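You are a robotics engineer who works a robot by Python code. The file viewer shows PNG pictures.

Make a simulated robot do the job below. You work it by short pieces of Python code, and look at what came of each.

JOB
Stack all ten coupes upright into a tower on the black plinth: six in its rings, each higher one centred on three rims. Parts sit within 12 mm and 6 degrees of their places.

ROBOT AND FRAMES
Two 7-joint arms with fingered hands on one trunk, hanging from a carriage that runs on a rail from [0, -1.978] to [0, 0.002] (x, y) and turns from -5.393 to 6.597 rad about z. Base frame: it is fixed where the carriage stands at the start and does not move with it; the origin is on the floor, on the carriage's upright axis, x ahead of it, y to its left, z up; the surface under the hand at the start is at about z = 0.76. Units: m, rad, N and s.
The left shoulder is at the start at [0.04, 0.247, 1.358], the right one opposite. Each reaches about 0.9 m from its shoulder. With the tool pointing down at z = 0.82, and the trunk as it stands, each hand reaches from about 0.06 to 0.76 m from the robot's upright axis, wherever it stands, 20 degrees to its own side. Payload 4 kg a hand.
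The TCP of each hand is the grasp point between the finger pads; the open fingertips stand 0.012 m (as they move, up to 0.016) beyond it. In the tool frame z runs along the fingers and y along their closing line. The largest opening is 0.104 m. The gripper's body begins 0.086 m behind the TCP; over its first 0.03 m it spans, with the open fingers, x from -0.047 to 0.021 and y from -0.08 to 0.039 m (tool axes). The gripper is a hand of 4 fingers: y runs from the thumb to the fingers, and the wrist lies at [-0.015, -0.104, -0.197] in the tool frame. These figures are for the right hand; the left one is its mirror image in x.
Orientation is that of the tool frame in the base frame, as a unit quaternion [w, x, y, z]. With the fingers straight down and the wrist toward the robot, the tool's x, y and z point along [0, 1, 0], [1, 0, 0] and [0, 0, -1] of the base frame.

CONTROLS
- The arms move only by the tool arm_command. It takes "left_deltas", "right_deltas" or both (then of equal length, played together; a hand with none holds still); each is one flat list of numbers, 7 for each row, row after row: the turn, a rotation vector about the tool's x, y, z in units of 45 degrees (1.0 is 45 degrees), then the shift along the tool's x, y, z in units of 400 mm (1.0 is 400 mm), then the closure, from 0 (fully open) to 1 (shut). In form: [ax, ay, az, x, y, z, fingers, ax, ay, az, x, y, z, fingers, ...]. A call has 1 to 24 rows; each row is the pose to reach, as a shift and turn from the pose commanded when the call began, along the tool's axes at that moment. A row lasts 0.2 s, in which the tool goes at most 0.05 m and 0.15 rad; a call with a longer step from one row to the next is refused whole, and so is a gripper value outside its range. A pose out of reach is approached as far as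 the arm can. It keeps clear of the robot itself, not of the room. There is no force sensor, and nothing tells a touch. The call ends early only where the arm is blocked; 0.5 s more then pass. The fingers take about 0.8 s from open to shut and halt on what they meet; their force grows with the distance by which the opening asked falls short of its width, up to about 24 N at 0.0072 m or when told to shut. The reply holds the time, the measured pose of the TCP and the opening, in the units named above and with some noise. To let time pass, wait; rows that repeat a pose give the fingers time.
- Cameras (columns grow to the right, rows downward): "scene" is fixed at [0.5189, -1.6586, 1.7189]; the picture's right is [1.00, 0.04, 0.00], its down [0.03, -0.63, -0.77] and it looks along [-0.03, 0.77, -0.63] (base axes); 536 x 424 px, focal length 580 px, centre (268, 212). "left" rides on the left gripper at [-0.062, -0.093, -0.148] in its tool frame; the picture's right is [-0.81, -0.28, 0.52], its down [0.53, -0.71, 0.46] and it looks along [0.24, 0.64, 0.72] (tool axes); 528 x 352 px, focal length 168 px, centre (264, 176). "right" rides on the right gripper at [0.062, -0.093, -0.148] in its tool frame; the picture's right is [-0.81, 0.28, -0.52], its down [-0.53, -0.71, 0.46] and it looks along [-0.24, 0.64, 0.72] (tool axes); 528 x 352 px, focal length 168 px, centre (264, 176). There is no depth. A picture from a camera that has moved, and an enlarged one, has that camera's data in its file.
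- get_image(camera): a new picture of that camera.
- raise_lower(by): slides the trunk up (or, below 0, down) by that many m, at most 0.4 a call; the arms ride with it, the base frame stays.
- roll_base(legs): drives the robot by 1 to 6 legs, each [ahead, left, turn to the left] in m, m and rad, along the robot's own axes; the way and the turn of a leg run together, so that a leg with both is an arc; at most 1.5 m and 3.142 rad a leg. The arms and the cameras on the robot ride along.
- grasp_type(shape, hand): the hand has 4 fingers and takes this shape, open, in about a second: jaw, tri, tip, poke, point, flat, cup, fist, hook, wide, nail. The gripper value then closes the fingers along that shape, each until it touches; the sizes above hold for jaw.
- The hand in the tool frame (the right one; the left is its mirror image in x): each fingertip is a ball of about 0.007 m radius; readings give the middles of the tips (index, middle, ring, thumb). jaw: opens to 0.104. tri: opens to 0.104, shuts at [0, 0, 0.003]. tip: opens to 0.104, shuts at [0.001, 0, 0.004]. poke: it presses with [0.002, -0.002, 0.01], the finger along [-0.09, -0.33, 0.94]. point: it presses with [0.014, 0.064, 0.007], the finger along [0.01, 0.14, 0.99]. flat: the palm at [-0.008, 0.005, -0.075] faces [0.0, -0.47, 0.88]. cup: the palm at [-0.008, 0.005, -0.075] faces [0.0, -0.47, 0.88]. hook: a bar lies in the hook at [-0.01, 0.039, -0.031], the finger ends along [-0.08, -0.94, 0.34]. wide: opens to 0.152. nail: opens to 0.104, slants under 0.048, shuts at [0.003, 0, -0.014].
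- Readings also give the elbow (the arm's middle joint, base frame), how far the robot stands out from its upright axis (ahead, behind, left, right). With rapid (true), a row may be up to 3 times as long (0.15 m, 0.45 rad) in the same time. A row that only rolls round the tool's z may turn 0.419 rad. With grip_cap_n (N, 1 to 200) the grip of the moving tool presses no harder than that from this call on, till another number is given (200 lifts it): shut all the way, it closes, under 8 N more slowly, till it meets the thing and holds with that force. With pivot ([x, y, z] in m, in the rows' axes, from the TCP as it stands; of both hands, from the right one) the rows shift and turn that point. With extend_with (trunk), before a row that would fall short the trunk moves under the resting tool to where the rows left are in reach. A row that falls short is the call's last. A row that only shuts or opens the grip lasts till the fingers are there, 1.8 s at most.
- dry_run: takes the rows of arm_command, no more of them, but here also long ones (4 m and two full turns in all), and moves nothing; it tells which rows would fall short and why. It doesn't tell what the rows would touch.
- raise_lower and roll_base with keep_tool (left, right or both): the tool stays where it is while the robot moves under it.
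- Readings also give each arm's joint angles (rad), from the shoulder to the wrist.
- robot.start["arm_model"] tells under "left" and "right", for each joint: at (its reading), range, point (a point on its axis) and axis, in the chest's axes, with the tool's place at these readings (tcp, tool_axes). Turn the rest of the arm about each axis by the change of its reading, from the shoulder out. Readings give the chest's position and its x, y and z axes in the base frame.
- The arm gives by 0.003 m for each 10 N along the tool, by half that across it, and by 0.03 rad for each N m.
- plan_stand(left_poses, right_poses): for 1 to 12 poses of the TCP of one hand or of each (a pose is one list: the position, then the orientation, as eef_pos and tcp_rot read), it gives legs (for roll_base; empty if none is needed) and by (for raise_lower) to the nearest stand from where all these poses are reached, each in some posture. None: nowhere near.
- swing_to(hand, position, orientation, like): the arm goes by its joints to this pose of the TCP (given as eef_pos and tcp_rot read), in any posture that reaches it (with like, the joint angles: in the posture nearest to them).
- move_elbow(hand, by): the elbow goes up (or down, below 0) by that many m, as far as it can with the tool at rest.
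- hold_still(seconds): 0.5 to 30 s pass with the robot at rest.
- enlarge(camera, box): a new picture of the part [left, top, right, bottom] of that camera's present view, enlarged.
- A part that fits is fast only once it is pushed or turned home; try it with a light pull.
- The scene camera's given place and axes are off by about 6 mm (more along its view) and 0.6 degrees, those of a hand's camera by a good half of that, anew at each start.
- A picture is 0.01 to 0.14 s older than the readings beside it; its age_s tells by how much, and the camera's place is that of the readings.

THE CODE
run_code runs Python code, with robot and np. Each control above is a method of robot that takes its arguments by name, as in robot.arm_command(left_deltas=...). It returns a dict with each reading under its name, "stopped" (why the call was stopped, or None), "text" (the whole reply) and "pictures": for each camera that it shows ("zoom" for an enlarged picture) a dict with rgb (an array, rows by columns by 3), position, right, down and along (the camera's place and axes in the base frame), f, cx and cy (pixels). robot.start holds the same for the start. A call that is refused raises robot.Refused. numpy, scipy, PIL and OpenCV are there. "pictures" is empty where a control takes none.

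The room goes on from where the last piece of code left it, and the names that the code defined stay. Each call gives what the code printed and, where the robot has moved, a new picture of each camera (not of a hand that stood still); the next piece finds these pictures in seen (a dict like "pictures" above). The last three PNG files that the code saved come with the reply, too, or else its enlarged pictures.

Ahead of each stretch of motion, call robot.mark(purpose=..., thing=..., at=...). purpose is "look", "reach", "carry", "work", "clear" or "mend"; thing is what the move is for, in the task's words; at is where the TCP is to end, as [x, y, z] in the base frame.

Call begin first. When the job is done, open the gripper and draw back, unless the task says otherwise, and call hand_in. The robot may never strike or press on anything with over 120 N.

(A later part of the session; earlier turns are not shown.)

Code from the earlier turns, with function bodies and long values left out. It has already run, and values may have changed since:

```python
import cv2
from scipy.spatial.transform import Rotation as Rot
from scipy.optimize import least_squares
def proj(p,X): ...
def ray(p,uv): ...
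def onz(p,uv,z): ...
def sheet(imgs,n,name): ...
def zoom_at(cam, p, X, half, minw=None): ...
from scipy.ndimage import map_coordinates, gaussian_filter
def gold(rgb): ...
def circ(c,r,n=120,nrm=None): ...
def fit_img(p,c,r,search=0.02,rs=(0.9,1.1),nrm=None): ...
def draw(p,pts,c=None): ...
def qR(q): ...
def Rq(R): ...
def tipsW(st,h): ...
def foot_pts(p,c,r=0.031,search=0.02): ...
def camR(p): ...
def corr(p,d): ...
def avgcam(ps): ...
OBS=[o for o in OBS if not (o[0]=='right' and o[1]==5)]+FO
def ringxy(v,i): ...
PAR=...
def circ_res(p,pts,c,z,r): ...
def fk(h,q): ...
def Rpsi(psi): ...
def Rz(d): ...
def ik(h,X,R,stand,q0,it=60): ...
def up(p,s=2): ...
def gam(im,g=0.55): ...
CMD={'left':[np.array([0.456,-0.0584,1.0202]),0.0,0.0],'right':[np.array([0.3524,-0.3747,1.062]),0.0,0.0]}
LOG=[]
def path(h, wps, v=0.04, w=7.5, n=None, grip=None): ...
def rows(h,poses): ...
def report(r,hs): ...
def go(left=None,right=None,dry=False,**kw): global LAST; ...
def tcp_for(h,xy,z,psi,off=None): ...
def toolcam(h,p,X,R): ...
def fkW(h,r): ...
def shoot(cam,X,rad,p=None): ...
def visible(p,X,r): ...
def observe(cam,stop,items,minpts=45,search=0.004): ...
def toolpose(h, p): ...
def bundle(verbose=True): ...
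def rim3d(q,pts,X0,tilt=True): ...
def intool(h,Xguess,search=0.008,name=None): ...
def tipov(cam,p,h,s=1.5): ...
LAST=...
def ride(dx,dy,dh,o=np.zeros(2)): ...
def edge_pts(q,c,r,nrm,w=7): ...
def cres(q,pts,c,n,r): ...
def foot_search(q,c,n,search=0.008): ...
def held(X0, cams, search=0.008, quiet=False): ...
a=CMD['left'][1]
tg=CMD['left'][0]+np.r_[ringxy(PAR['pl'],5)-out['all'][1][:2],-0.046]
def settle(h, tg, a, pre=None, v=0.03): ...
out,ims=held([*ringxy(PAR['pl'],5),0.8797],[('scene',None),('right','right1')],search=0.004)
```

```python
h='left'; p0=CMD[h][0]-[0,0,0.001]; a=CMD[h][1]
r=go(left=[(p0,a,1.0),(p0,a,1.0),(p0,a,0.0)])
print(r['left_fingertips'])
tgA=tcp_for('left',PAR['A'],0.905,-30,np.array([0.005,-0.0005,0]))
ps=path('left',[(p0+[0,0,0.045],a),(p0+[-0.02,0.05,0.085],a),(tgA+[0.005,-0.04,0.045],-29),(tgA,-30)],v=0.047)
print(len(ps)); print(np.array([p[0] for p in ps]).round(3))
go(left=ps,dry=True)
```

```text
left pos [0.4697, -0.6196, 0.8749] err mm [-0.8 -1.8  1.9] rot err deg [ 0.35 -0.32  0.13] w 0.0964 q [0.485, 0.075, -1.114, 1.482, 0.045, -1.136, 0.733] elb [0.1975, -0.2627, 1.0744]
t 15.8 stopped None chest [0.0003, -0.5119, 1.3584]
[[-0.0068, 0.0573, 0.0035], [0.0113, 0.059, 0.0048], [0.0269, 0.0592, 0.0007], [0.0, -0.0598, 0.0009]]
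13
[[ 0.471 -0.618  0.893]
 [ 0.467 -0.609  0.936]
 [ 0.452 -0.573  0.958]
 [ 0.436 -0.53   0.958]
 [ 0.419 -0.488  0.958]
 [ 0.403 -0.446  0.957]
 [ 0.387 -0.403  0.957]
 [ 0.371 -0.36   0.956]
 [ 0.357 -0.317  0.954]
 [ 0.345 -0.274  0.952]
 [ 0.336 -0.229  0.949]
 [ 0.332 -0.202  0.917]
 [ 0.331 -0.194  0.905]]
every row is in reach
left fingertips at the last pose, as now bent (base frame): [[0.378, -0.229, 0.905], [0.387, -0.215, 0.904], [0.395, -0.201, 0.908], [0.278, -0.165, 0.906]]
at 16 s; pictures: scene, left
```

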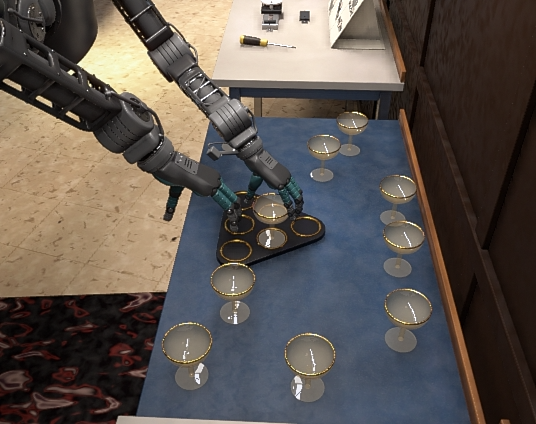

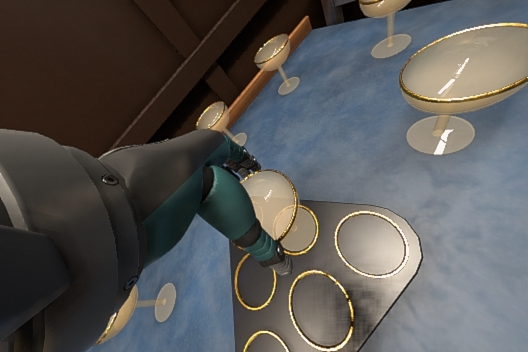

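```python
def smooth(h,wps,v=0.045,w=7.5,rc=0.035,n=None,grip=None,ease=(1.6,1.6)):
    # straight legs with rounded corners, eased at both ends
    Ps=np.array([np.r_[CMD[h][0],CMD[h][1]]]+[np.r_[p,a] for p,a in wps],float); Q=[Ps[0]]
    for i in range(1,len(Ps)-1):
        l0=np.linalg.norm((Ps[i]-Ps[i-1])[:3]); l1=np.linalg.norm((Ps[i+1]-Ps[i])[:3])
        A=Ps[i]+(Ps[i-1]-Ps[i])*min(0.5,rc/max(l0,1e-6)); B=Ps[i]+(Ps[i+1]-Ps[i])*min(0.5,rc/max(l1,1e-6))
        Q+=[(1-t)**2*A+2*t*(1-t)*Ps[i]+t*t*B for t in np.linspace(0,1,20)]
    Q=np.array(Q+[Ps[-1]])
    L=np.r_[0,np.cumsum(np.maximum(np.linalg.norm(np.diff(Q[:,:3],axis=0),axis=1)/v,np.abs(np.diff(Q[:,3]))/w)+1e-9)]
    def prof(n):
        i=np.arange(n)+.5; return np.minimum(1,np.minimum((i+.2)/ease[0],(n-i)/ease[1]))
    if n is None:
        n=2
        while prof(n).sum()<L[-1]: n+=1
    u=np.cumsum(prof(n))/prof(n).sum()*L[-1]
    out=np.stack([np.interp(u,L,Q[:,j]) for j in range(4)],1); g=CMD[h][2] if grip is None else grip
    return [(o[:3],o[3],g) for o in out]
robot.mark(purpose='reach',thing='coupe',at=[float(x) for x in tcp_for('left',PAR['A'],0.86,-30)])
ps=smooth('left',[(p0+[0,0,0.075],a),(tgA+[0,0,0.045],-30),(tgA,-30)])
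r=go(left=ps)
out,ims=held([*ringxy(PAR['pl'],5),0.879],[('scene',None),('right','right1')],search=0.004)
PAR['P5']=out['all'][0].copy()
observe('scene',None,['P5']);observe('right','right1',['P5',4,6])
ims+=observe('left','left3',['A','P5',1,2,4,'D','C'])
bundle()
oA,im=intool('left',np.r_[PAR['A'],PAR['g'][0]])
sheet(ims,4,'s1.png')
```

```text
left pos [0.3318, -0.1944, 0.9051] err mm [ 0.5 -0.3  0.1] rot err deg [ 0.16 -0.04  0.16] w 0.0964 q [-0.082, 1.527, -0.773, 2.215, 0.389, -0.387, 0.773] elb [0.0488, 0.0607, 1.3212]
t 20.3 stopped None chest [0.0003, -0.5118, 1.358]
all rim [ 0.472  -0.6159  0.8797] foot [ 0.4721 -0.6158  0.7771] tilt [-0. -0.] med 0.5 [(114, 22), (104, 12)]
scene rim [ 0.4721 -0.6166  0.8804] foot [ 0.472  -0.6165  0.7778] tilt [ 0.  -0.1] med 0.37 [(114, 22)]
right rim [ 0.4724 -0.6153  0.8789] foot [ 0.473  -0.6153  0.7763] tilt [-0.3 -0. ] med 0.59 [(104, 12)]
scene P5 d mm [0.1 0.5] r 0.0441 114 0.73
right P5 d mm [-0.1  0. ] r 0.0442 103 0.88
right 4 d mm [0.1 0.3] r 0.0355 53 0.73
right 6 d mm [-0.2 -0.1] r 0.0353 26 0.38
left A d mm [2.5 0.6] r 0.0446 74 0.47
left P5 d mm [ 5.2 -4.2] r 0.0446 31 0.42
left 1 d mm [ 2.8 -1.5] r 0.0354 94 0.95
left 2 d mm [ 3.2 -2. ] r 0.0354 84 0.91
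left 4 d mm [ 3.3 -1.1] r 0.0353 115 0.86
left D d mm [4.8 0.1] r 0.0445 105 0.65
left C d mm [-4. -4.] r 0.0435 0 0.0
scene [ 0.0004 -0.0015  0.0012 -0.0025 -0.0069 -0.0016] [0.0025 0.0016 0.0035 0.0005 0.0013 0.0011]
right [ 0.0038  0.0001  0.0036 -0.0036  0.003  -0.0025] [0.0022 0.0014 0.0016 0.0014 0.0015 0.0016]
left [ 0.0018  0.0013 -0.0012 -0.0015  0.0018  0.0032] [0.0014 0.002  0.0015 0.0013 0.0013 0.0014]
g [0.8642 0.0441 0.7617 0.0325 0.7786 0.0352] [0.0017 0.0001 0.0018 0.0001 0.0018 0.0001]
pl [ 0.4446 -0.5684 -0.0002  0.0951] [0.0013 0.0019 0.0019 0.0002]
P5 [ 0.4721 -0.6163  0.8802] [0.0014 0.002  0.0017]
worst rms 1.3
left rim in tool mm [ 4.4 -1.  41.1] world [ 0.3347 -0.1897  0.8653] tilt deg [-0.  0.] rms 0.33 74
left rim in tool mm [ 4.7 -0.2 42.8] world [ 0.3355 -0.1899  0.8636] tilt deg [-0.7  0.9] rms 0.25 74
tcp by camera [ 0.3333 -0.1942  0.9064]
at 33 s; pictures: scene, left
```

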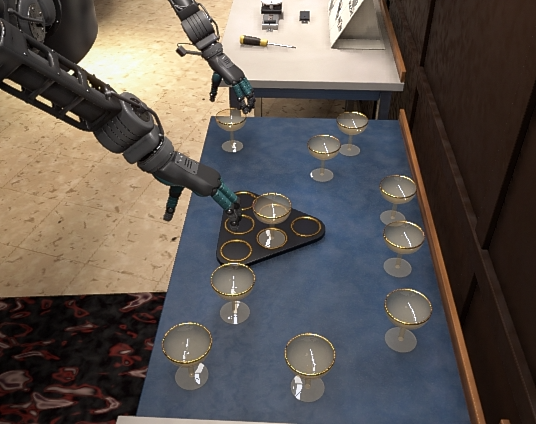

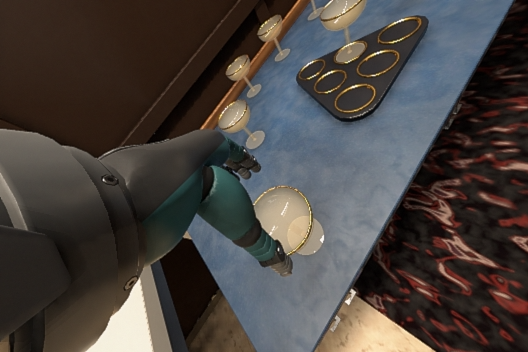

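```python
print(LAST['left_fingertips'])
GOFF={'left':np.array([0.005,-0.0005,0]),'right':np.array([-0.005,-0.0005,0])}
tg=tcp_for('right',PAR['J'],0.905,45)
ps=smooth('right',[(tg+[0,0,0.05],38),(tg,45)],w=8)
go(right=ps,dry=True)
robot.mark(purpose='reach',thing='coupe',at=[float(x) for x in tcp_for('right',PAR['J'],0.86,45)])
r=go(right=ps); print(r['left_gripper_width'],r['left_fingertips'])
ims=observe('right','right2',['J','P5',1,2,3,'F','G','E','H'],search=0.006)
bundle()
oJ,im=intool('right',np.r_[PAR['J'],PAR['g'][0]])
zs=shoot('scene',[*PAR['J'],0.87],0.1)
sheet([tipov('scene',zs,'right',1),im],2,'s1.png')
```

```text
[[-0.0068, 0.0573, 0.0035], [0.0113, 0.059, 0.0048], [0.0269, 0.0592, 0.0007], [0.0, -0.0598, 0.0009]]
every row is in reach
right fingertips at the last pose, as now bent (base frame): [[0.436, -0.79, 0.902], [0.449, -0.801, 0.901], [0.461, -0.813, 0.905], [0.358, -0.877, 0.903]]
right pos [0.3994, -0.8389, 0.902] err mm [-0.4 -4.9 -3. ] rot err deg [-0.21  0.09  0.08] w 0.1037 q [-1.117, 1.939, 0.206, 1.988, 0.211, -0.035, 1.105] elb [0.1758, -1.0567, 1.3842]
t 37.7 stopped None chest [0.0003, -0.5119, 1.358]
0.0964 [[-0.0068, 0.0573, 0.0035], [0.0113, 0.059, 0.0048], [0.0269, 0.0592, 0.0007], [0.0, -0.0598, 0.0009]]
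right J d mm [-0.7 -0.3] r 0.0442 73 0.45
right P5 d mm [0.  0.8] r 0.0442 89 0.8
right 1 d mm [-1.   0.4] r 0.0352 110 0.9
right 2 d mm [-1.   0.1] r 0.0351 107 0.97
right 3 d mm [-1.   0.2] r 0.0355 97 0.96
right F d mm [0.7 0.6] r 0.0446 71 0.43
right G d mm [-6. -6.] r 0.0435 0 0.0
right E d mm [0.3 1. ] r 0.0447 112 0.65
right H d mm [ 0.1 -0.8] r 0.0443 81 0.55
scene [ 0.0002 -0.001   0.001  -0.0023 -0.0068 -0.0016] [0.0021 0.0014 0.0028 0.0005 0.0012 0.001 ]
right [ 0.0045  0.0002  0.0038 -0.0039  0.0027 -0.0022] [0.0016 0.0012 0.0015 0.0012 0.0012 0.0014]
left [ 0.002   0.0008 -0.0013 -0.0013  0.0019  0.0033] [0.0012 0.0016 0.0014 0.0012 0.0013 0.0013]
g [0.8645 0.0441 0.762  0.0325 0.7789 0.0352] [0.0016 0.0001 0.0017 0.0001 0.0017 0.0001]
pl [ 0.4445 -0.569  -0.0005  0.0951] [0.001  0.0013 0.0017 0.0002]
P5 [ 0.4721 -0.617   0.8806] [0.0011 0.0013 0.0016]
worst rms 1.2
right rim in tool mm [-3.1  3.4 38.9] world [ 0.4033 -0.8383  0.8639] tilt deg [ 0. -0.] rms 0.23 73
right rim in tool mm [-3.1  3.5 39.3] world [ 0.4034 -0.8382  0.8636] tilt deg [-0.  -0.3] rms 0.22 73
tcp by camera [ 0.3988 -0.8384  0.9028]
at 47 s; pictures: scene, right, s1.png
```

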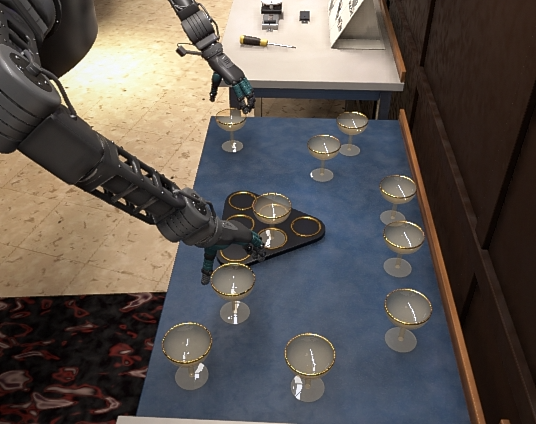

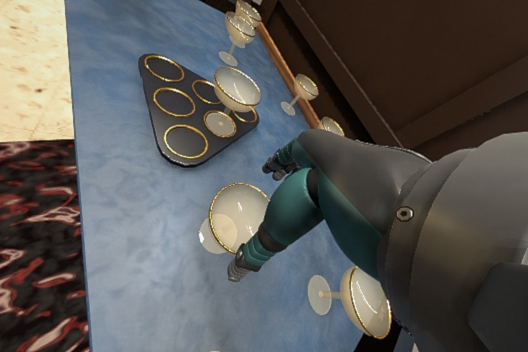

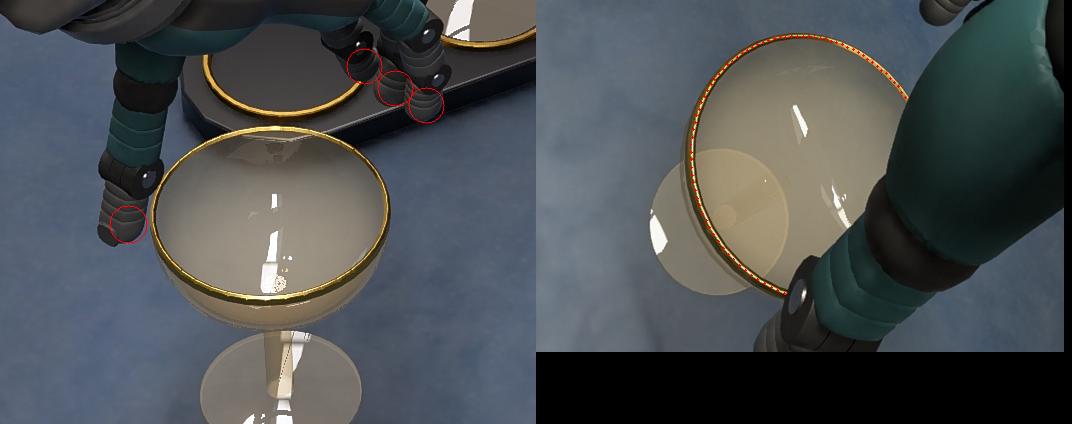

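```python
PROF=np.array([(0.0455*np.sqrt(1-(max(d-0.004,0)/0.040)**2)+0.0002,-d+0.0015) for d in np.linspace(0,0.0435,12)]+[(0.006,-z) for z in (0.05,0.07,0.09)]+[(0.0325,-0.101),(0.0325,-0.1045)])
ONTABLE=set('ACDEFGHIJ'); PLACED=['P5']
def others(skip=None):
    return {k:(np.r_[PAR[k],PAR['g'][0]] if len(PAR[k])==2 else PAR[k]) for k in list(ONTABLE)+PLACED if k!=skip}
HANDPTS=[(0.006,0.059,0.003,.008),(-0.011,0.059,0.004,.008),(-0.028,0.06,0,.008),(0,-0.06,0.002,.009),(0.006,0.06,-0.02,.01),(-0.011,0.064,-0.02,.01),(-0.03,0.06,-0.02,.01),(0,-0.055,-0.02,.011),(-0.012,0.06,-0.045,.012),(0.008,0.05,-0.045,.012),(-0.032,0.05,-0.045,.012),(0.003,-0.047,-0.055,.016),(-0.01,0,-0.1,.04),(-0.015,-0.07,-0.15,.05),(0.062,-0.093,-0.148,.03)]
def clear(h,ps,off=None,skip=None):
    O=others(skip); best={'glass':(9,None),'hand':(9,None)}; H=np.array(HANDPTS); 
    if h=='left': H=H*[-1,1,1,1]
    seq=[(CMD[h][0],CMD[h][1])]+[(p[0],p[1]) for p in ps]
    for i in range(len(seq)-1):
        for t in (.25,.5,.75,1):
            X=seq[i][0]*(1-t)+seq[i+1][0]*t; R=Rpsi(seq[i][1]*(1-t)+seq[i+1][1]*t); W=X+H[:,:3]@R.T
            for k,c in O.items():
                dd=np.linalg.norm(W[:,:2]-c[:2],axis=1)
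                d=(np.hypot(np.maximum(dd[:,None]-PROF[None,:,0],0),W[:,2,None]-c[2]-PROF[None,:,1])-H[:,3,None]).min()
                if d<best['hand'][0]: best['hand']=(round(float(d),4),k,i)
                if off is not None:
                    G=X+R@off; dd=np.linalg.norm((G-c)[:2])
                    d=np.hypot(np.maximum(dd-PROF[:,None,0]-PROF[None,:,0],0),G[2]+PROF[:,None,1]-c[2]-PROF[None,:,1]).min()
                    if d<best['glass'][0]: best['glass']=(round(float(d),4),k,i)
    print('clearance',best); return best
def sync(h):
    p=robot.get_image(camera=h)['pictures'][h]; X,R=toolpose(h,p); CMD[h][0]=X; return X
def grab(h,rim_in_tool):
    sync(h); a=CMD[h][1]; sh=Rpsi(a)@(rim_in_tool-np.r_[GOFF[h][:2],-0.0056]); p0=CMD[h][0]; tg=p0+sh
    ps=smooth(h,[(np.r_[tg[:2],p0[2]-0.02],a),(tg,a)],v=0.02,rc=0.01)
    return go(**{h:ps+[(tg,a,1.0)]},grip_cap_n=7)
HELD={'left':np.array([0.005,-0.001,-0.006]),'right':np.array([-0.005,-0.001,-0.006])}
r=grab('right',oJ[False][0]); print(r['right_fingertips'])
ONTABLE.discard('J')
o,im=intool('right',np.r_[PAR['J'],PAR['g'][0]])
p0=CMD['right'][0]; R2=ringxy(PAR['pl'],2)
hov=tcp_for('right',R2+[-0.011,0.006],p0[2]+0.016+0.05,65,HELD['right']*[1,1,0])
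ps=smooth('right',[(p0+[0,0,0.075],45),(np.array([0.365,-0.64,p0[2]+0.085]),60),(hov,65)],v=0.04)
clear('right',ps,HELD['right']); go(right=ps,dry=True)
```

```text
right pos [0.3989, -0.8351, 0.8958] err mm [-1.2 -0.8 37.5] rot err deg [-0.17  0.19  0.08] w 0.1037 q [-1.182, 1.967, 0.243, 1.967, -0.49, -0.049, 1.817] elb [0.1841, -1.0512, 1.3818]
t 49.9 stopped None chest [-0.0019, -0.5117, 1.36]
time: 49.9
left_eef_pos: [0.3318, -0.1945, 0.9048]
left_tcp_rot: [-0.001, 0.865, 0.501, 0.001]
left_gripper_width: 0.0964
left_shape: jaw
left_fingertips: [[-0.0068, 0.0573, 0.0035], [0.0113, 0.059, 0.0048], [0.0269, 0.0592, 0.0007], [0.0, -0.0598, 0.0009]]
left_joint angles: [-0.084, 1.517, -0.775, 2.206, 0.384, -0.389, 0.77]
left_elbow: [0.0445, 0.0613, 1.3174]
right_eef_pos: [0.3989, -0.8351, 0.8958]
right_tcp_rot: [-0.001, 0.382, 0.924, -0.002]
right_gripper_width: 0.1037
right_shape: jaw
right_fingertips: [[0.0057, 0.0575, 0.0027], [-0.01, 0.0592, 0.0039], [-0.0283, 0.0588, -0.0002], [-0.0003, -0.0593, 0.0021]]
right_joint angles: [-1.182, 1.967, 0.243, 1.967, -0.49, -0.049, 1.817]
right_elbow: [0.1841, -1.0512, 1.3818]
right hand out of reach, approached as far as the arm can: row 2 (row 2: joint 1 at its end (1 is at the shoulder); short by 0.016 m and 0.0 rad)
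right joints allow a turn about the tool's z of: [0.698, 0.0]
trunk travel left (down, up): [-0.48, 0.283]
robot x, y, heading: [-0.0044, -0.5105, 0.025]
stands out: [0.468, 0.094, 0.642, 0.624]
chest position: [-0.0019, -0.5117, 1.36]
chest axes: [[0.9998, 0.021, 0.0], [-0.021, 0.9998, 0.0], [0.0, 0.0, 1.0]]
[[0.0057, 0.0575, 0.0027], [-0.01, 0.0592, 0.0039], [-0.0283, 0.0588, -0.0002], [-0.0003, -0.0593, 0.0021]]
right rim in tool mm [-4.2  0.6 31.9] world [ 0.4041 -0.8384  0.8644] tilt deg [-0. -0.] rms 0.23 69
right rim in tool mm [-4.3  0.8 32.5] world [ 0.4043 -0.8383  0.8638] tilt deg [-0.2 -0.3] rms 0.22 69
tcp by camera [ 0.4007 -0.8357  0.8963]
clearance {'glass': (0.0318, 'P5', 7), 'hand': (0.049, 'P5', 6)}
right hand would fall short: row 9, 10 (row 9: joint 1, 2 at its end (1 is at the shoulder); short by 0.034 m and 0.035 rad; another posture of the arm reaches the last pose; with extend_with the robot looks for a place from which the rows are in reach)
right fingertips at the last pose, as now bent (base frame): [[0.392, -0.505, 0.958], [0.408, -0.512, 0.957], [0.424, -0.519, 0.961], [0.349, -0.614, 0.96]]
at 51 s; pictures: scene, right, 167_zoom.png
```

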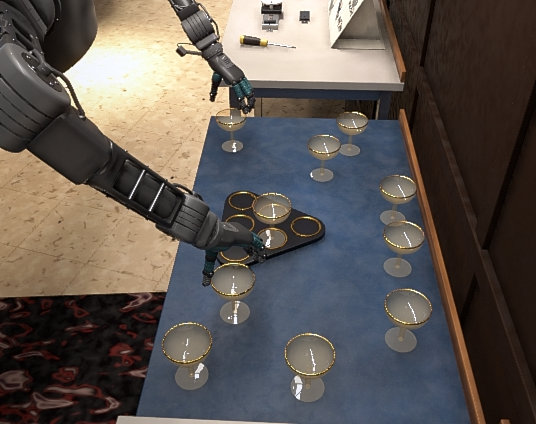

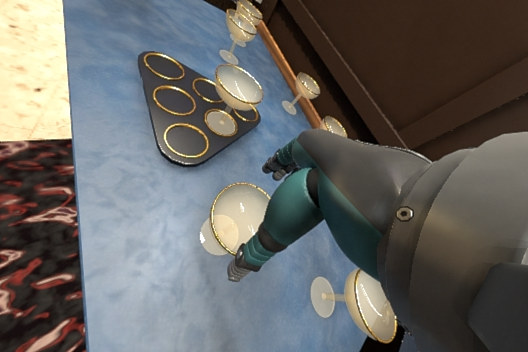

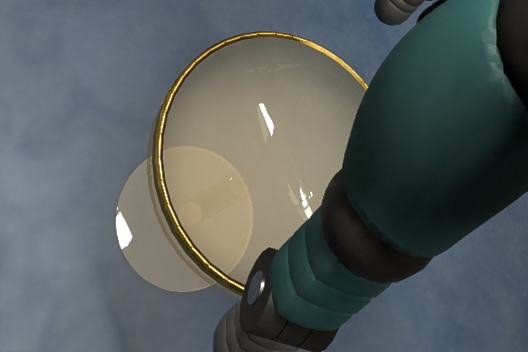

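```python
ONTABLE.add('J'); sync('right'); CMD['right'][2]=0.0
robot.mark(purpose='mend',thing='right elbow, to reach the coupe',at=[float(x) for x in CMD['right'][0]])
r=robot.move_elbow(hand='right',by=-0.22); LAST=r; print(r['text'])
sync('right')
oJ,im=intool('right',np.r_[PAR['J'],PAR['g'][0]])
def grab_rows(h,rim_in_tool):
    sync(h); a=CMD[h][1]; sh=Rpsi(a)@(rim_in_tool-np.r_[GOFF[h][:2],-0.0056]); p0=CMD[h][0]; tg=p0+sh
    return smooth(h,[(np.r_[tg[:2],tg[2]+0.022],a),(tg,a)],v=0.02,rc=0.01)+[(tg,a,1.0)]
gp=grab_rows('right',oJ[False][0]); p0=gp[-1][0]
hov=tcp_for('right',R2+[-0.011,0.006],p0[2]+0.016+0.05,65,HELD['right']*[1,1,0])
sv=list(CMD['right']); CMD['right']=list(gp[-1])
ps=smooth('right',[(p0+[0,0,0.075],45),(np.array([0.365,-0.64,p0[2]+0.085]),60),(hov,65)],v=0.04)
CMD['right']=sv
go(right=gp+ps,dry=True)
```

```text
time: 54.3
left_eef_pos: [0.3319, -0.1945, 0.905]
left_tcp_rot: [-0.001, 0.865, 0.501, 0.001]
left_gripper_width: 0.0964
left_shape: jaw
left_fingertips: [[-0.0068, 0.0573, 0.0035], [0.0113, 0.059, 0.0048], [0.0269, 0.0592, 0.0007], [0.0, -0.0598, 0.0009]]
left_joint angles: [-0.084, 1.517, -0.775, 2.206, 0.386, -0.389, 0.77]
left_elbow: [0.0445, 0.0613, 1.3174]
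right_eef_pos: [0.3989, -0.8351, 0.8959]
right_tcp_rot: [0.0, 0.382, 0.924, -0.002]
right_gripper_width: 0.1037
right_shape: jaw
right_fingertips: [[0.0057, 0.0575, 0.0027], [-0.01, 0.0592, 0.0039], [-0.0283, 0.0588, -0.0002], [-0.0003, -0.0593, 0.0021]]
right_joint angles: [-1.18, 1.967, 0.243, 1.967, -0.487, -0.049, 1.815]
right_elbow: [0.1841, -1.0512, 1.3818]
right hand out of reach, approached as far as the arm can: row 1
trunk travel left (down, up): [-0.483, 0.28]
robot x, y, heading: [-0.0044, -0.5105, 0.025]
stands out: [0.468, 0.094, 0.642, 0.624]
chest position: [-0.0019, -0.5117, 1.36]
chest axes: [[0.9998, 0.021, 0.0], [-0.021, 0.9998, 0.0], [0.0, 0.0, 1.0]]
right rim in tool mm [-4.1  0.6 32. ] world [ 0.4041 -0.8384  0.8644] tilt deg [-0. -0.] rms 0.21 69
right rim in tool mm [-4.2  0.7 32.4] world [ 0.4043 -0.8383  0.864 ] tilt deg [-0.1 -0.2] rms 0.21 69
tcp by camera [ 0.4008 -0.8357  0.8963]
right hand would fall short: row 1, 2, 3, 4, 5, 6, 12, 13, 14, 15 (row 1: joint 1 at its end (1 is at the shoulder); short by 0.006 m and 0.0 rad; another posture of the arm reaches the last pose; with extend_with the robot looks for a place from which the rows are in reach)
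right fingertips at the last pose, as now bent (base frame): [[0.392, -0.504, 0.921], [0.407, -0.51, 0.92], [0.423, -0.518, 0.924], [0.348, -0.613, 0.922]]
at 57 s; pictures: scene, 174_zoom.png
```

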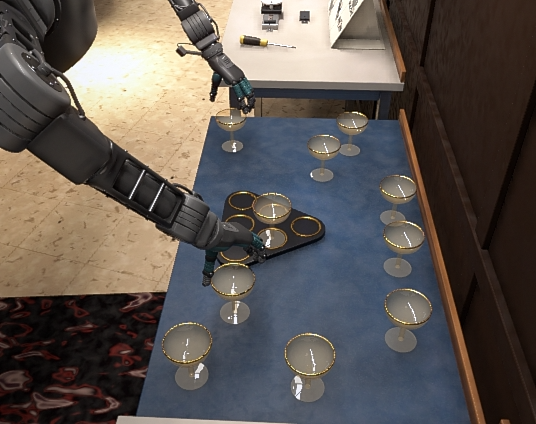

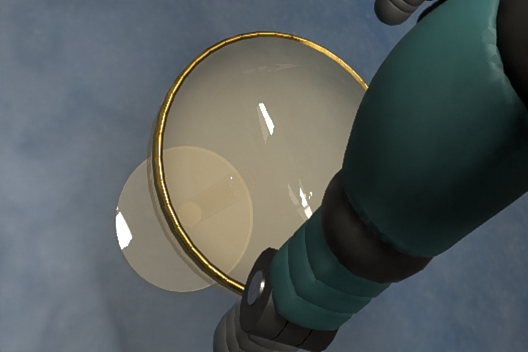

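```python
STAND=(-0.5117,1.2,1.36)
qn=np.array(LAST['right_joint angles'])
def family(h,X,psi,seed,stand=None):
    out=[]
    for j3 in np.arange(-1.5,0.6,0.25):
        s=np.array(seed,float); s[2]=j3; s[0]=0.2; s[1]=0.7
        q,e,pts,mg=ik(h,X,Rpsi(psi),stand or STAND,s,100)
        if e<1e-3: out.append(q); print(q.round(2),'elb',pts[3].round(2),'margin',round(mg,2))
    return out
Xu=np.r_[CMD['right'][0][:2],1.0]
qu,e,pts,mg=ik('right',Xu,Rpsi(45),STAND,qn); print('up',qu.round(2),e,pts[3].round(2))
F=family('right',Xu,45,[0.2,0.7,-0.8,2.1,0.3,-1.0,0.5])
for qe in F[::3]:
    print(qe.round(2))
    for t in np.linspace(0,1,7):
        p,R,pts,_=fk('right',qu*(1-t)+qe*t); print('  ',(Rz(1.2)@p+[0,-0.5117,1.36]).round(3),'tilt',np.degrees(np.arccos(-R[2,2])).round(0))
go(right=smooth('right',[(Xu,45)]),dry=True)
```

```text
up [-0.56  2.09 -0.21  2.17 -0.38  0.03  1.87] 0.00015980111064841125 [ 0.16 -1.04  1.48]
[ 0.55  1.62 -1.07  2.17  1.48 -0.48 -0.27] elb [ 0.07 -1.08  1.36] margin 0.34
[ 0.37  1.63 -0.9   2.17  1.48 -0.47 -0.27] elb [ 0.07 -1.08  1.36] margin 0.34
[ 0.2   1.64 -0.73  2.17  1.49 -0.46 -0.27] elb [ 0.07 -1.08  1.37] margin 0.34
[-0.02  1.66 -0.53  2.17  1.5  -0.43 -0.27] elb [ 0.08 -1.08  1.37] margin 0.34
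[-0.31  1.76 -0.29  2.17  1.55 -0.34 -0.25] elb [ 0.1  -1.08  1.4 ] margin 0.34
[-0.69  1.37  0.27  2.17  1.39 -0.69 -0.33] elb [ 0.04 -1.08  1.3 ] margin 0.34
[-0.57  1.24  0.21  2.17  1.34 -0.81 -0.36] elb [ 0.02 -1.07  1.26] margin 0.34
[-0.51  1.14  0.21  2.17  1.3  -0.91 -0.39] elb [ 0.01 -1.06  1.23] margin 0.34
[-0.47  1.05  0.21  2.17  1.27 -0.99 -0.42] elb [ 0.01 -1.04  1.21] margin 0.34
[ 0.55  1.62 -1.07  2.17  1.48 -0.48 -0.27]
code25:17: RuntimeWarning: invalid value encountered in arccos
  p,R,pts,_=fk('right',qu*(1-t)+qe*t); print('  ',(Rz(1.2)@p+[0,-0.5117,1.36]).round(3),'tilt',np.degrees(np.arccos(-R[2,2])).round(0))
   [ 0.401 -0.836  1.   ] tilt nan
   [ 0.426 -0.87   1.017] tilt 7.0
   [ 0.438 -0.9    1.024] tilt 11.0
   [ 0.437 -0.915  1.021] tilt 12.0
   [ 0.427 -0.91   1.011] tilt 10.0
   [ 0.415 -0.882  1.001] tilt 6.0
   [ 0.401 -0.836  1.   ] tilt nan
[-0.02  1.66 -0.53  2.17  1.5  -0.43 -0.27]
   [ 0.401 -0.836  1.   ] tilt nan
   [ 0.424 -0.851  1.011] tilt 6.0
   [ 0.437 -0.868  1.016] tilt 10.0
   [ 0.439 -0.881  1.014] tilt 10.0
   [ 0.431 -0.881  1.007] tilt 9.0
   [ 0.417 -0.867  1.001] tilt 5.0
   [ 0.401 -0.836  1.   ] tilt nan
[-0.57  1.24  0.21  2.17  1.34 -0.81 -0.36]
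   [ 0.401 -0.836  1.   ] tilt nan
   [ 0.442 -0.829  1.012] tilt 10.0
   [ 0.467 -0.84   1.018] tilt 15.0
   [ 0.471 -0.857  1.015] tilt 15.0
   [ 0.457 -0.865  1.006] tilt 12.0
   [ 0.431 -0.858  0.998] tilt 7.0
   [ 0.401 -0.836  1.   ] tilt nan
every row is in reach
right fingertips at the last pose, as now bent (base frame): [[0.436, -0.789, 0.997], [0.449, -0.801, 0.996], [0.461, -0.813, 1.0], [0.358, -0.877, 0.998]]
at 59 s; pictures: scene
```

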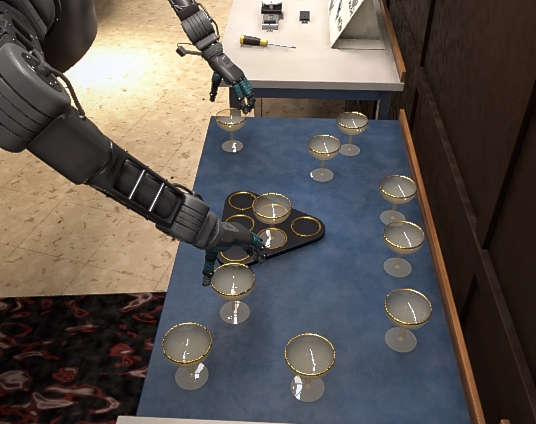

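```python
Xu=np.r_[CMD['right'][0][:2],0.98]
qe,e,pts,mg=ik('right',Xu,Rpsi(45),STAND,[-0.4,0.95,0.1,2.15,1.15,-1.0,-0.35]); print(qe.round(2),e,pts[3].round(2))
q=qe
for X,psi in (([0.4,-0.836,0.86],45),([0.4,-0.836,0.935],45),([0.365,-0.64,0.945],60),([0.385,-0.565,0.876],65),([0.385,-0.565,0.95],65),([0.36,-0.8,0.95],50),([0.335,-1.0,0.86],30),([0.335,-0.8,1.0],35),([0.39,-0.474,0.95],43),([0.39,-0.474,0.876],43),([0.5,-0.8,1.0],30),([0.558,-1.015,0.86],10),([0.417,-0.617,1.02],45)):
    q,e,pts,mg=ik('right',X,Rpsi(psi),STAND,q); print(X,psi,q.round(2),round(e,4),pts[3].round(2),round(mg,2))
robot.mark(purpose='mend',thing='right arm posture, to reach the coupe',at=[float(x) for x in Xu])
r=go(right=smooth('right',[(Xu,45)]))
r=robot.swing_to(hand='right',position=[float(x) for x in Xu],orientation=[float(x) for x in Rq(Rpsi(45))],like=[float(x) for x in qe]); LAST=r
report(r,['right']); print(r['text'][-600:])
```

```text
[-0.44  0.99  0.17  2.14  1.23 -1.   -0.47] 3.3332126516718707e-06 [ 0.   -1.03  1.19]
[0.4, -0.836, 0.86] 45 [-0.35  0.88 -0.1   1.88  1.16 -0.8  -0.65] 0.0 [ 0.01 -1.01  1.15] 0.64
[0.4, -0.836, 0.935] 45 [-0.42  0.99  0.05  2.05  1.2  -0.89 -0.51] 0.0002 [ 0.01 -1.03  1.19] 0.46
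[0.365, -0.64, 0.945] 60 [-0.03  0.79 -0.51  2.22  0.82 -1.07 -0.27] 0.0002 [ 0.07 -0.98  1.12] 0.29
[0.385, -0.565, 0.876] 65 [ 0.11  0.56 -0.72  1.95  0.71 -1.02 -0.38] 0.0 [ 0.1  -0.91  1.08] 0.57
[0.385, -0.565, 0.95] 65 [ 0.16  0.58 -0.67  2.11  0.74 -1.2  -0.28] 0.0002 [ 0.12 -0.92  1.09] 0.4
[0.36, -0.8, 0.95] 50 [-0.59  1.29  0.02  2.21  1.22 -0.64 -0.34] 0.0001 [ 0.03 -1.07  1.27] 0.3
[0.335, -1.0, 0.86] 30 [-0.96  1.15  0.31  1.76  1.76 -0.45 -0.93] 0.0001 [-0.03 -1.06  1.27] 0.19
[0.335, -0.8, 1.0] 35 [-1.09  1.25  0.54  2.44  0.93 -0.69  0.15] 0.0 [-0.02 -1.07  1.3 ] 0.06
[0.39, -0.474, 0.95] 43 [-1.12  2.54  0.77  2.19  0.35 -0.79  1.83] 0.2383 [ 0.31 -0.92  1.46] 0.03
[0.39, -0.474, 0.876] 43 [-1.12  2.54  0.68  2.14  0.12 -0.83  2.01] 0.3271 [ 0.31 -0.92  1.46] 0.03
[0.5, -0.8, 1.0] 30 [-0.89  2.31  0.16  1.99  0.2  -0.14  1.74] 0.0 [ 0.24 -0.99  1.48] 0.25
[0.558, -1.015, 0.86] 10 [-1.12  2.02  0.62  1.36  0.12  0.05  1.71] 0.1288 [ 0.2  -1.04  1.41] 0.03
[0.417, -0.617, 1.02] 45 [-1.01  2.54  0.48  2.26  0.35 -0.42  1.66] 0.0002 [ 0.3  -0.93  1.48] 0.03
right pos [0.3992, -0.8354, 0.9802] err mm [-1.6  0.3  0.2] rot err deg [-0.21  0.09  0.08] w 0.1037 q [-0.66, 2.068, -0.148, 2.138, -0.38, 0.002, 1.84] elb [0.1663, -1.0431, 1.4641]
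t 61.4 stopped None chest [-0.0019, -0.5116, 1.36]
right pos [0.4004, -0.8344, 0.9799] err mm [-0.4  1.3 -0.1] rot err deg [ 0.    0.   -0.18] w 0.1037 q [-0.447, 0.998, 0.162, 2.135, 1.229, -0.979, -0.459] elb [0.0064, -1.0376, 1.1929]
t 64.9 stopped None chest [-0.0005, -0.5117, 1.3611]
04, -0.8344, 0.9799]
right_tcp_rot: [0.0, 0.384, 0.923, 0.0]
right_gripper_width: 0.1037
right_shape: jaw
right_fingertips: [[0.0057, 0.0575, 0.0027], [-0.01, 0.0592, 0.0039], [-0.0283, 0.0588, -0.0002], [-0.0003, -0.0593, 0.0021]]
right_joint angles: [-0.447, 0.998, 0.162, 2.135, 1.229, -0.979, -0.459]
right_elbow: [0.0064, -1.0376, 1.1929]
trunk travel left (down, up): [-0.483, 0.28]
robot x, y, heading: [-0.0044, -0.5105, 0.025]
stands out: [0.47, 0.094, 0.642, 0.604]
chest position: [-0.0005, -0.5117, 1.3611]
chest axes: [[0.9998, 0.021, 0.0], [-0.021, 0.9998, -0.0001], [0.0, 0.0001, 1.0]]
at 65 s; pictures: scene, right
```

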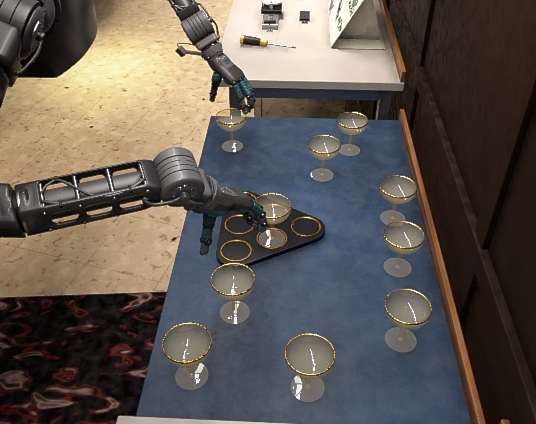

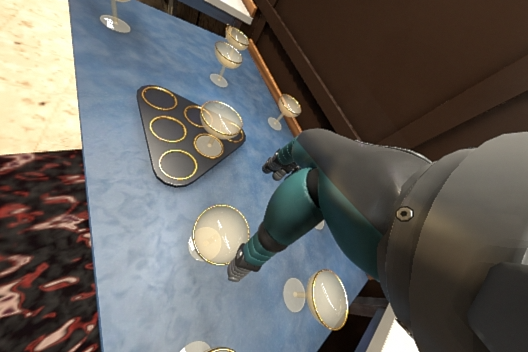

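```python
def reach_ok(**kw):
    a={}; n=max(len(v) for v in kw.values())
    for h,ps in kw.items(): a[h+'_deltas']=rows(h,list(ps)+[ps[-1]]*(n-len(ps)))
    t=robot.dry_run(**a)['text']; ok='every row is in reach' in t
    if not ok: print('DRY:',t)
    return ok
def run(cap=None,**kw):
    assert reach_ok(**kw)
    r=go(**kw,**({'grip_cap_n':cap} if cap else {}))
    assert not r['stopped'] and 'out of reach' not in r['text']
    return r
sync('right')
tg=tcp_for('right',PAR['J'],0.903,45)
robot.mark(purpose='reach',thing='coupe',at=[float(x) for x in tcp_for('right',PAR['J'],0.859,45)])
r=run(right=smooth('right',[(tg,45)],v=0.035))
oJ,im=intool('right',np.r_[PAR['J'],PAR['g'][0]])
gp=grab_rows('right',oJ[False][0]); p0=gp[-1][0]
hov=tcp_for('right',R2+[-0.011,0.006],p0[2]+0.016+0.05,65,HELD['right']*[1,1,0])
sv=list(CMD['right']); CMD['right']=list(gp[-1])
ps=smooth('right',[(p0+[0,0,0.075],45),(np.array([0.365,-0.64,p0[2]+0.085]),60),(hov,65)],v=0.04)
CMD['right']=sv
assert reach_ok(right=gp+ps) and np.abs(oJ[False][0][:2]-GOFF['right'][:2]).max()<0.006
r=run(right=gp,cap=7); print(r['right_fingertips'])
ONTABLE.discard('J')
o,im=intool('right',np.r_[PAR['J'],PAR['g'][0]])
zs=shoot('scene',[*PAR['J'],0.83],0.1)
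sheet([tipov('scene',zs,'right',1),im],2,'s1.png')
```

```text
right pos [0.3985, -0.8305, 0.9043] err mm [-1.4  4.   1.3] rot err deg [ 0.11 -0.04 -0.39] w 0.1037 q [-0.396, 0.908, -0.007, 1.993, 1.148, -0.871, -0.564] elb [0.0011, -1.0164, 1.1665]
t 69.1 stopped None chest [-0.0005, -0.5116, 1.361]
right rim in tool mm [-8.7 -1.6 38.9] world [ 0.404  -0.8393  0.8638] tilt deg [-0. -0.] rms 0.23 68
right rim in tool mm [-8.8 -1.4 39.5] world [ 0.4043 -0.8392  0.8632] tilt deg [-0.2 -0.3] rms 0.23 68
tcp by camera [ 0.3989 -0.832   0.9026]
right pos [0.3967, -0.8386, 0.8581] err mm [-4.  -3.2 -0.1] rot err deg [ 0.    0.   -0.28] w 0.0811 q [-0.358, 0.859, -0.082, 1.871, 1.157, -0.808, -0.667] elb [0.0029, -1.0043, 1.1483]
t 73.7 stopped None chest [-0.0005, -0.5115, 1.361]
[[0.0055, 0.048, 0.004], [-0.0116, 0.0486, 0.004], [-0.029, 0.0454, -0.0001], [0.0012, -0.0484, 0.003]]
right rim in tool mm [-4.4 -2.6 -9.4] world [ 0.3998 -0.8429  0.8657] tilt deg [-0.  0.] rms 0.39 59
right rim in tool mm [-4.8 -0.6 -6.3] world [ 0.4015 -0.8418  0.8626] tilt deg [-1.4 -0.7] rms 0.24 59
tcp by camera [ 0.3985 -0.838   0.8563]
at 76 s; pictures: scene, right, s1.png
```

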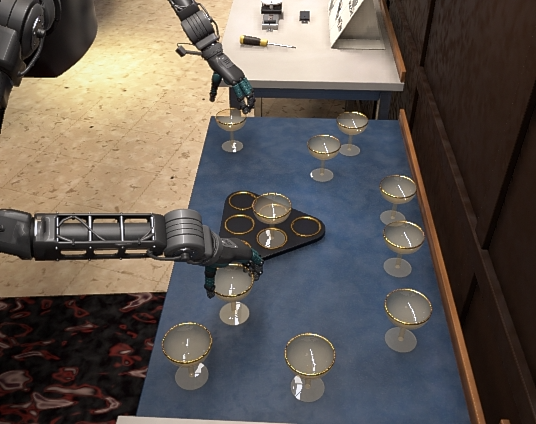

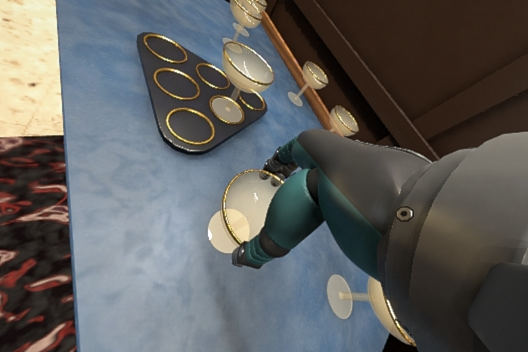

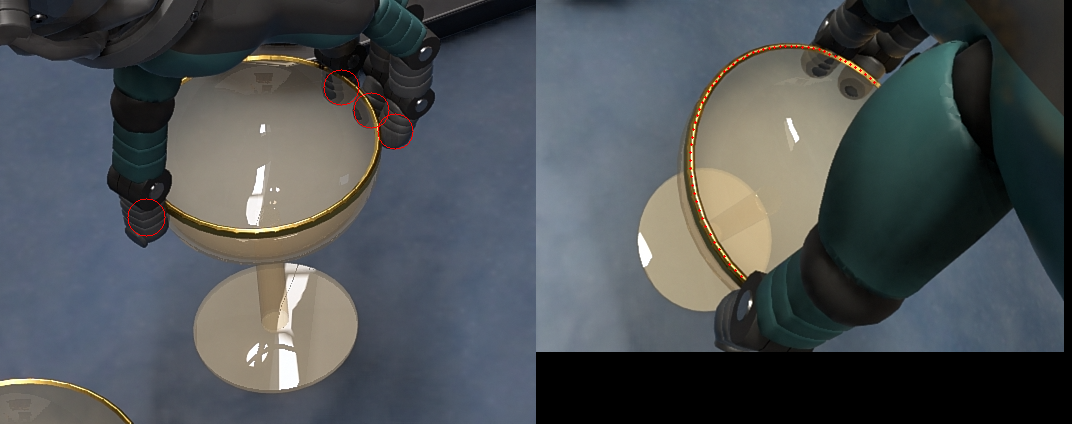

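```python
for rr in LOG[-3:]: print(fkW('right',rr)[0].round(4),rr['right_eef_pos'])
p0=CMD['right'][0]
hov=tcp_for('right',R2+[-0.011,0.006],p0[2]+0.016+0.05,65,HELD['right']*[1,1,0])
ps=smooth('right',[(p0+[0,0,0.075],45),(np.array([0.365,-0.64,p0[2]+0.085]),60),(hov,65)],v=0.04)
clear('right',ps,HELD['right'])
robot.mark(purpose='carry',thing='coupe',at=[float(x) for x in tcp_for('right',R2,0.874,65)])
r=run(right=ps); print(fkW('right',r)[0].round(4))
def fitstop(cam,stop,items,search=0.006):
    # pose error of this stop alone, from known rims and rings
    n0=len(OBS); ims=observe(cam,stop,items,search=search); g=PAR['g']; O=OBS[n0:]
    def f(d):
        o=[d/np.array([.001]*3+[.0015]*3)]
        for nm,k,kind,p,pts in O:
            q=corr(p,PAR[cam]+d); pts=pts[::3]
            if kind=='rim': r=circ_res(q,pts,PAR[k],g[0],g[1])
            elif kind=='ring': r=circ_res(q,pts,ringxy(PAR['pl'],k),g[4],g[5])
            else: r=circ_res(q,pts,PAR[k][:2],PAR[k][2],g[1])
            o.append(r/3)
        return np.concatenate(o)
    PAR[stop]=least_squares(f,np.zeros(6),loss='soft_l1',x_scale=0.001).x; print(stop,PAR[stop].round(4)); del OBS[n0:]
    d=PAR.pop(stop); STOPS[stop]=d; return d
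STOPS={}
def heldd(X0,cams,search=0.008):
    for c,s in cams:
        if s in STOPS: PAR[s]=STOPS[s]
    try: return held(X0,cams,search)
    finally:
        for c,s in cams:
            if s in STOPS: PAR.pop(s,None)
fitstop('right','rightA',[1,4,3,'P5','A','D','C'])
fitstop('left','leftA',[1,4,'A','D'])
X=sync('right')
out,ims=heldd(X+Rpsi(65)@np.array([-0.005,-0.002,-0.008]),[('scene',None),('right','rightA')])
print(R2); sheet(ims,2,'s1.png')
```

```text
[ 0.3982 -0.8352  0.9796] [0.3992, -0.8354, 0.9802]
[ 0.3976 -0.8317  0.9032] [0.3985, -0.8305, 0.9043]
[ 0.3974 -0.8377  0.858 ] [0.3967, -0.8386, 0.8581]
clearance {'glass': (0.0319, 'P5', 7), 'hand': (0.0489, 'P5', 6)}
right pos [0.3704, -0.5624, 0.9227] err mm [-4.2 -2.5 -1.5] rot err deg [0.25 0.06 0.18] w 0.0798 q [0.054, 0.529, -0.627, 2.091, 0.684, -1.169, -0.354] elb [0.0891, -0.9092, 1.0729]
t 79.9 stopped None chest [-0.0006, -0.5121, 1.3611]
[ 0.3707 -0.5626  0.9236]
right 1 d mm [ 1.7 -1.2] r 0.0357 63 0.67
right 4 d mm [ 2.2 -1.2] r 0.0357 0 0.06
right 3 d mm [ 1.7 -2.1] r 0.0357 83 0.95
right P5 d mm [ 2.  -1.6] r 0.0444 84 0.56
right A d mm [1.4 0.3] r 0.0443 88 0.73
right D d mm [ 1.9 -0.6] r 0.0439 38 0.17
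right C d mm [ 1.8 -0.8] r 0.0446 102 0.67
rightA [-0.0018 -0.0011  0.0008  0.0005  0.0011 -0.0001]
left 1 d mm [ 1.8 -0.9] r 0.0353 91 0.94
left 4 d mm [ 2.1 -0.5] r 0.0352 114 0.89
left A d mm [1.5 0.5] r 0.0444 74 0.46
left D d mm [3.4 0.1] r 0.0444 105 0.63
leftA [ 0.0012  0.0004 -0.      0.0004  0.0006  0.0004]
all rim [ 0.3752 -0.5655  0.9297] foot [ 0.3769 -0.5641  0.8273] tilt [-0.9 -0.8] med 0.71 [(76, 99), (57, 85)]
scene rim [ 0.3754 -0.5683  0.9317] foot [ 0.3771 -0.5666  0.8293] tilt [-0.9 -1. ] med 0.57 [(76, 99)]
right rim [ 0.3758 -0.5645  0.9278] foot [ 0.3778 -0.5638  0.8254] tilt [-1.1 -0.4] med 0.5 [(57, 85)]
[ 0.38966359 -0.5689322 ]
at 91 s; pictures: scene, right, s1.png
```

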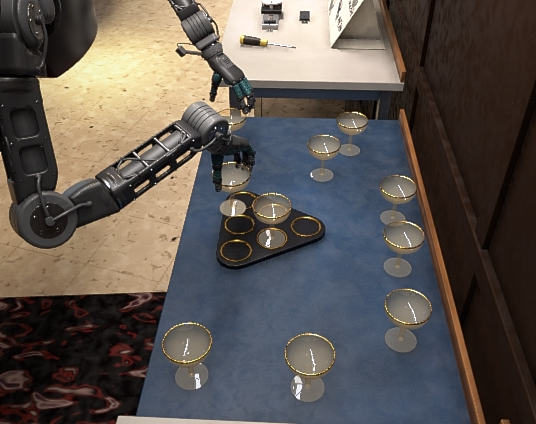

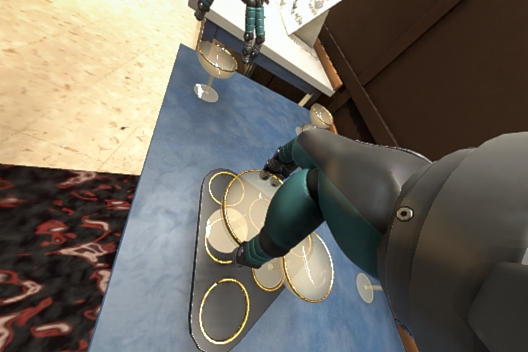

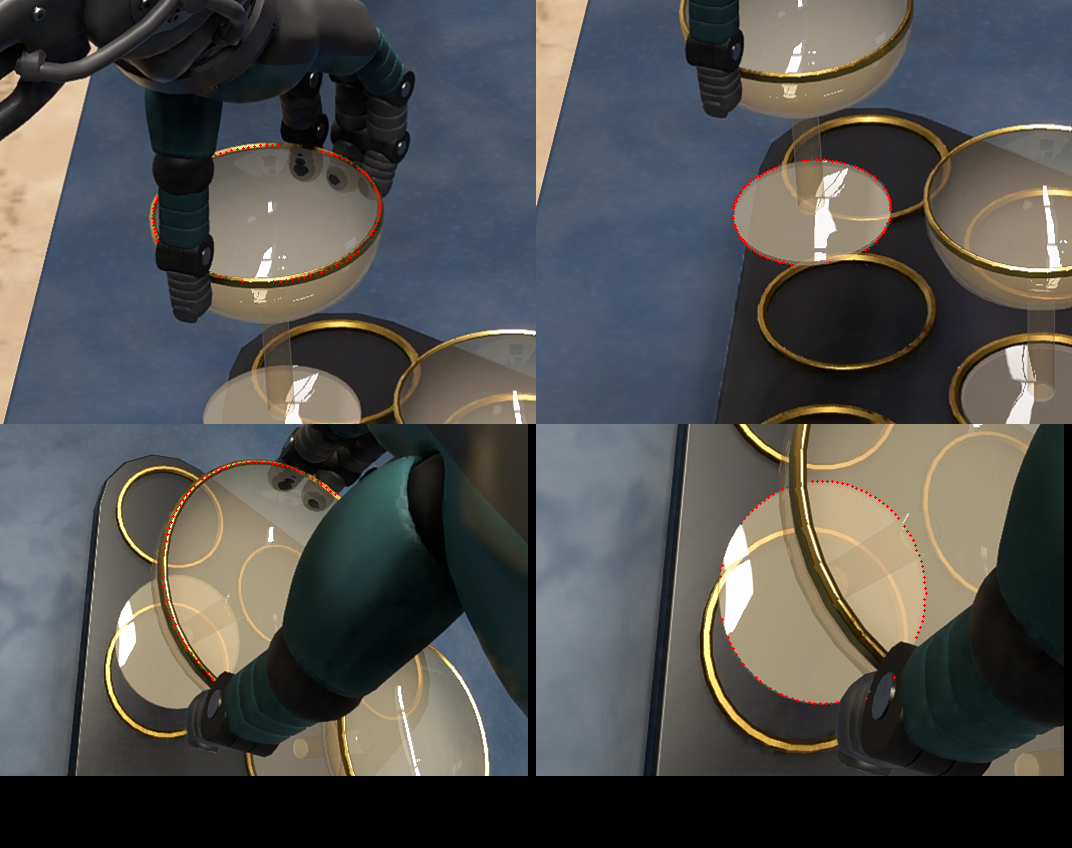

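```python
TILT={'left':np.zeros(3),'right':np.zeros(3)}
def Rfull(a,t): return Rot.from_rotvec(t).as_matrix()@Rpsi(a)
def rows(h,poses):
    p0,a0,_=CMD[h]; R0=Rfull(a0,TILT[h]); o=[]
    for ps in poses:
        p,a,g=ps[:3]; t=ps[3] if len(ps)>3 else TILT[h]
        rv=Rot.from_matrix(R0.T@Rfull(a,t)).as_rotvec()/(np.pi/4)
        o+=[float(x) for x in rv]+[float(x) for x in R0.T@(np.array(p)-p0)/0.4]+[float(g)]
    return o
_go=go
def go(left=None,right=None,dry=False,**kw):
    r=_go(left,right,dry,**kw)
    if not dry:
        for h,ps in (('left',left),('right',right)):
            if ps and len(ps[-1])>3: TILT[h]=np.array(ps[-1][3])
    return r
def with_tilt(h,ps,t1,i0=0,i1=None):
    i1=len(ps) if i1 is None else i1
    return [(p[0],p[1],p[2],TILT[h]+(t1-TILT[h])*np.clip((i+1-i0)/(i1-i0),0,1)) for i,p in enumerate(ps)]
def approach(h,out,xy,zfoot,straighten=True,v=0.02):
    # rows that bring the foot's middle to (xy,zfoot), upright
    rim,foot,n=out; X=CMD[h][0]; rv=np.cross(n,[0,0,1.]) if straighten else np.zeros(3)
    Q=Rot.from_rotvec(rv).as_matrix(); tg=np.r_[xy,zfoot]-Q@(foot-X); a=CMD[h][1]
    ps=smooth(h,[(tg,a)],v=v); return with_tilt(h,ps,TILT[h]+rv)
ZF1=PAR['g'][2]+0.016
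ps=approach('right',out['all'],R2+[-0.001,0.0005],ZF1+0.010)
clear('right',ps,np.array([-0.005,-0.002,-0.007]))
r=run(right=ps)
fitstop('right','rightA',[1,3,'P5','A','C'])
X=sync('right')
out,ims=heldd(np.r_[R2,ZF1+0.010+0.1026],[('scene',None),('right','rightA'),('left','leftA')],search=0.005)
print(R2,ZF1); sheet(ims,3,'s1.png')
```

```text
clearance {'glass': (0.004, 'P5', 3), 'hand': (0.0459, 'P5', 3)}
right pos [0.3865, -0.5677, 0.8842] err mm [ 0.4 -1.3  0.6] rot err deg [-0.82  0.53  0.04] w 0.0815 q [0.066, 0.494, -0.639, 1.962, 0.686, -1.115, -0.422] elb [0.0897, -0.8975, 1.0677]
t 94.7 stopped None chest [-0.0006, -0.5121, 1.3608]
right 1 d mm [ 1.6 -0.2] r 0.0357 70 0.79
right 3 d mm [ 1.7 -1.6] r 0.0358 72 0.95
right P5 d mm [ 2.6 -0.9] r 0.0446 66 0.45
right A d mm [1.4 3.2] r 0.0445 68 0.76
right C d mm [3.6 2. ] r 0.0448 113 0.67
rightA [-0.0017 -0.0005  0.0011 -0.0001  0.0005 -0.0005]
all rim [ 0.3892 -0.5692  0.8916] foot [ 0.3896 -0.5702  0.7891] tilt [-0.2  0.6] med 0.77 [(78, 98), (56, 72), (3, 96)]
scene rim [ 0.39  -0.574  0.895] foot [ 0.3898 -0.5747  0.7925] tilt [0.1 0.4] med 0.4 [(78, 98)]
right rim [ 0.3895 -0.568   0.8901] foot [ 0.3901 -0.5694  0.7876] tilt [-0.3  0.8] med 0.57 [(56, 72)]
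left rim [ 0.3903 -0.5723  0.8902] foot [ 0.3907 -0.5727  0.7877] tilt [-0.3  0.3] med 0.38 [(3, 96)]
[ 0.38966359 -0.5689322 ] 0.7779927011502599
at 104 s; pictures: scene, right, s1.png
```

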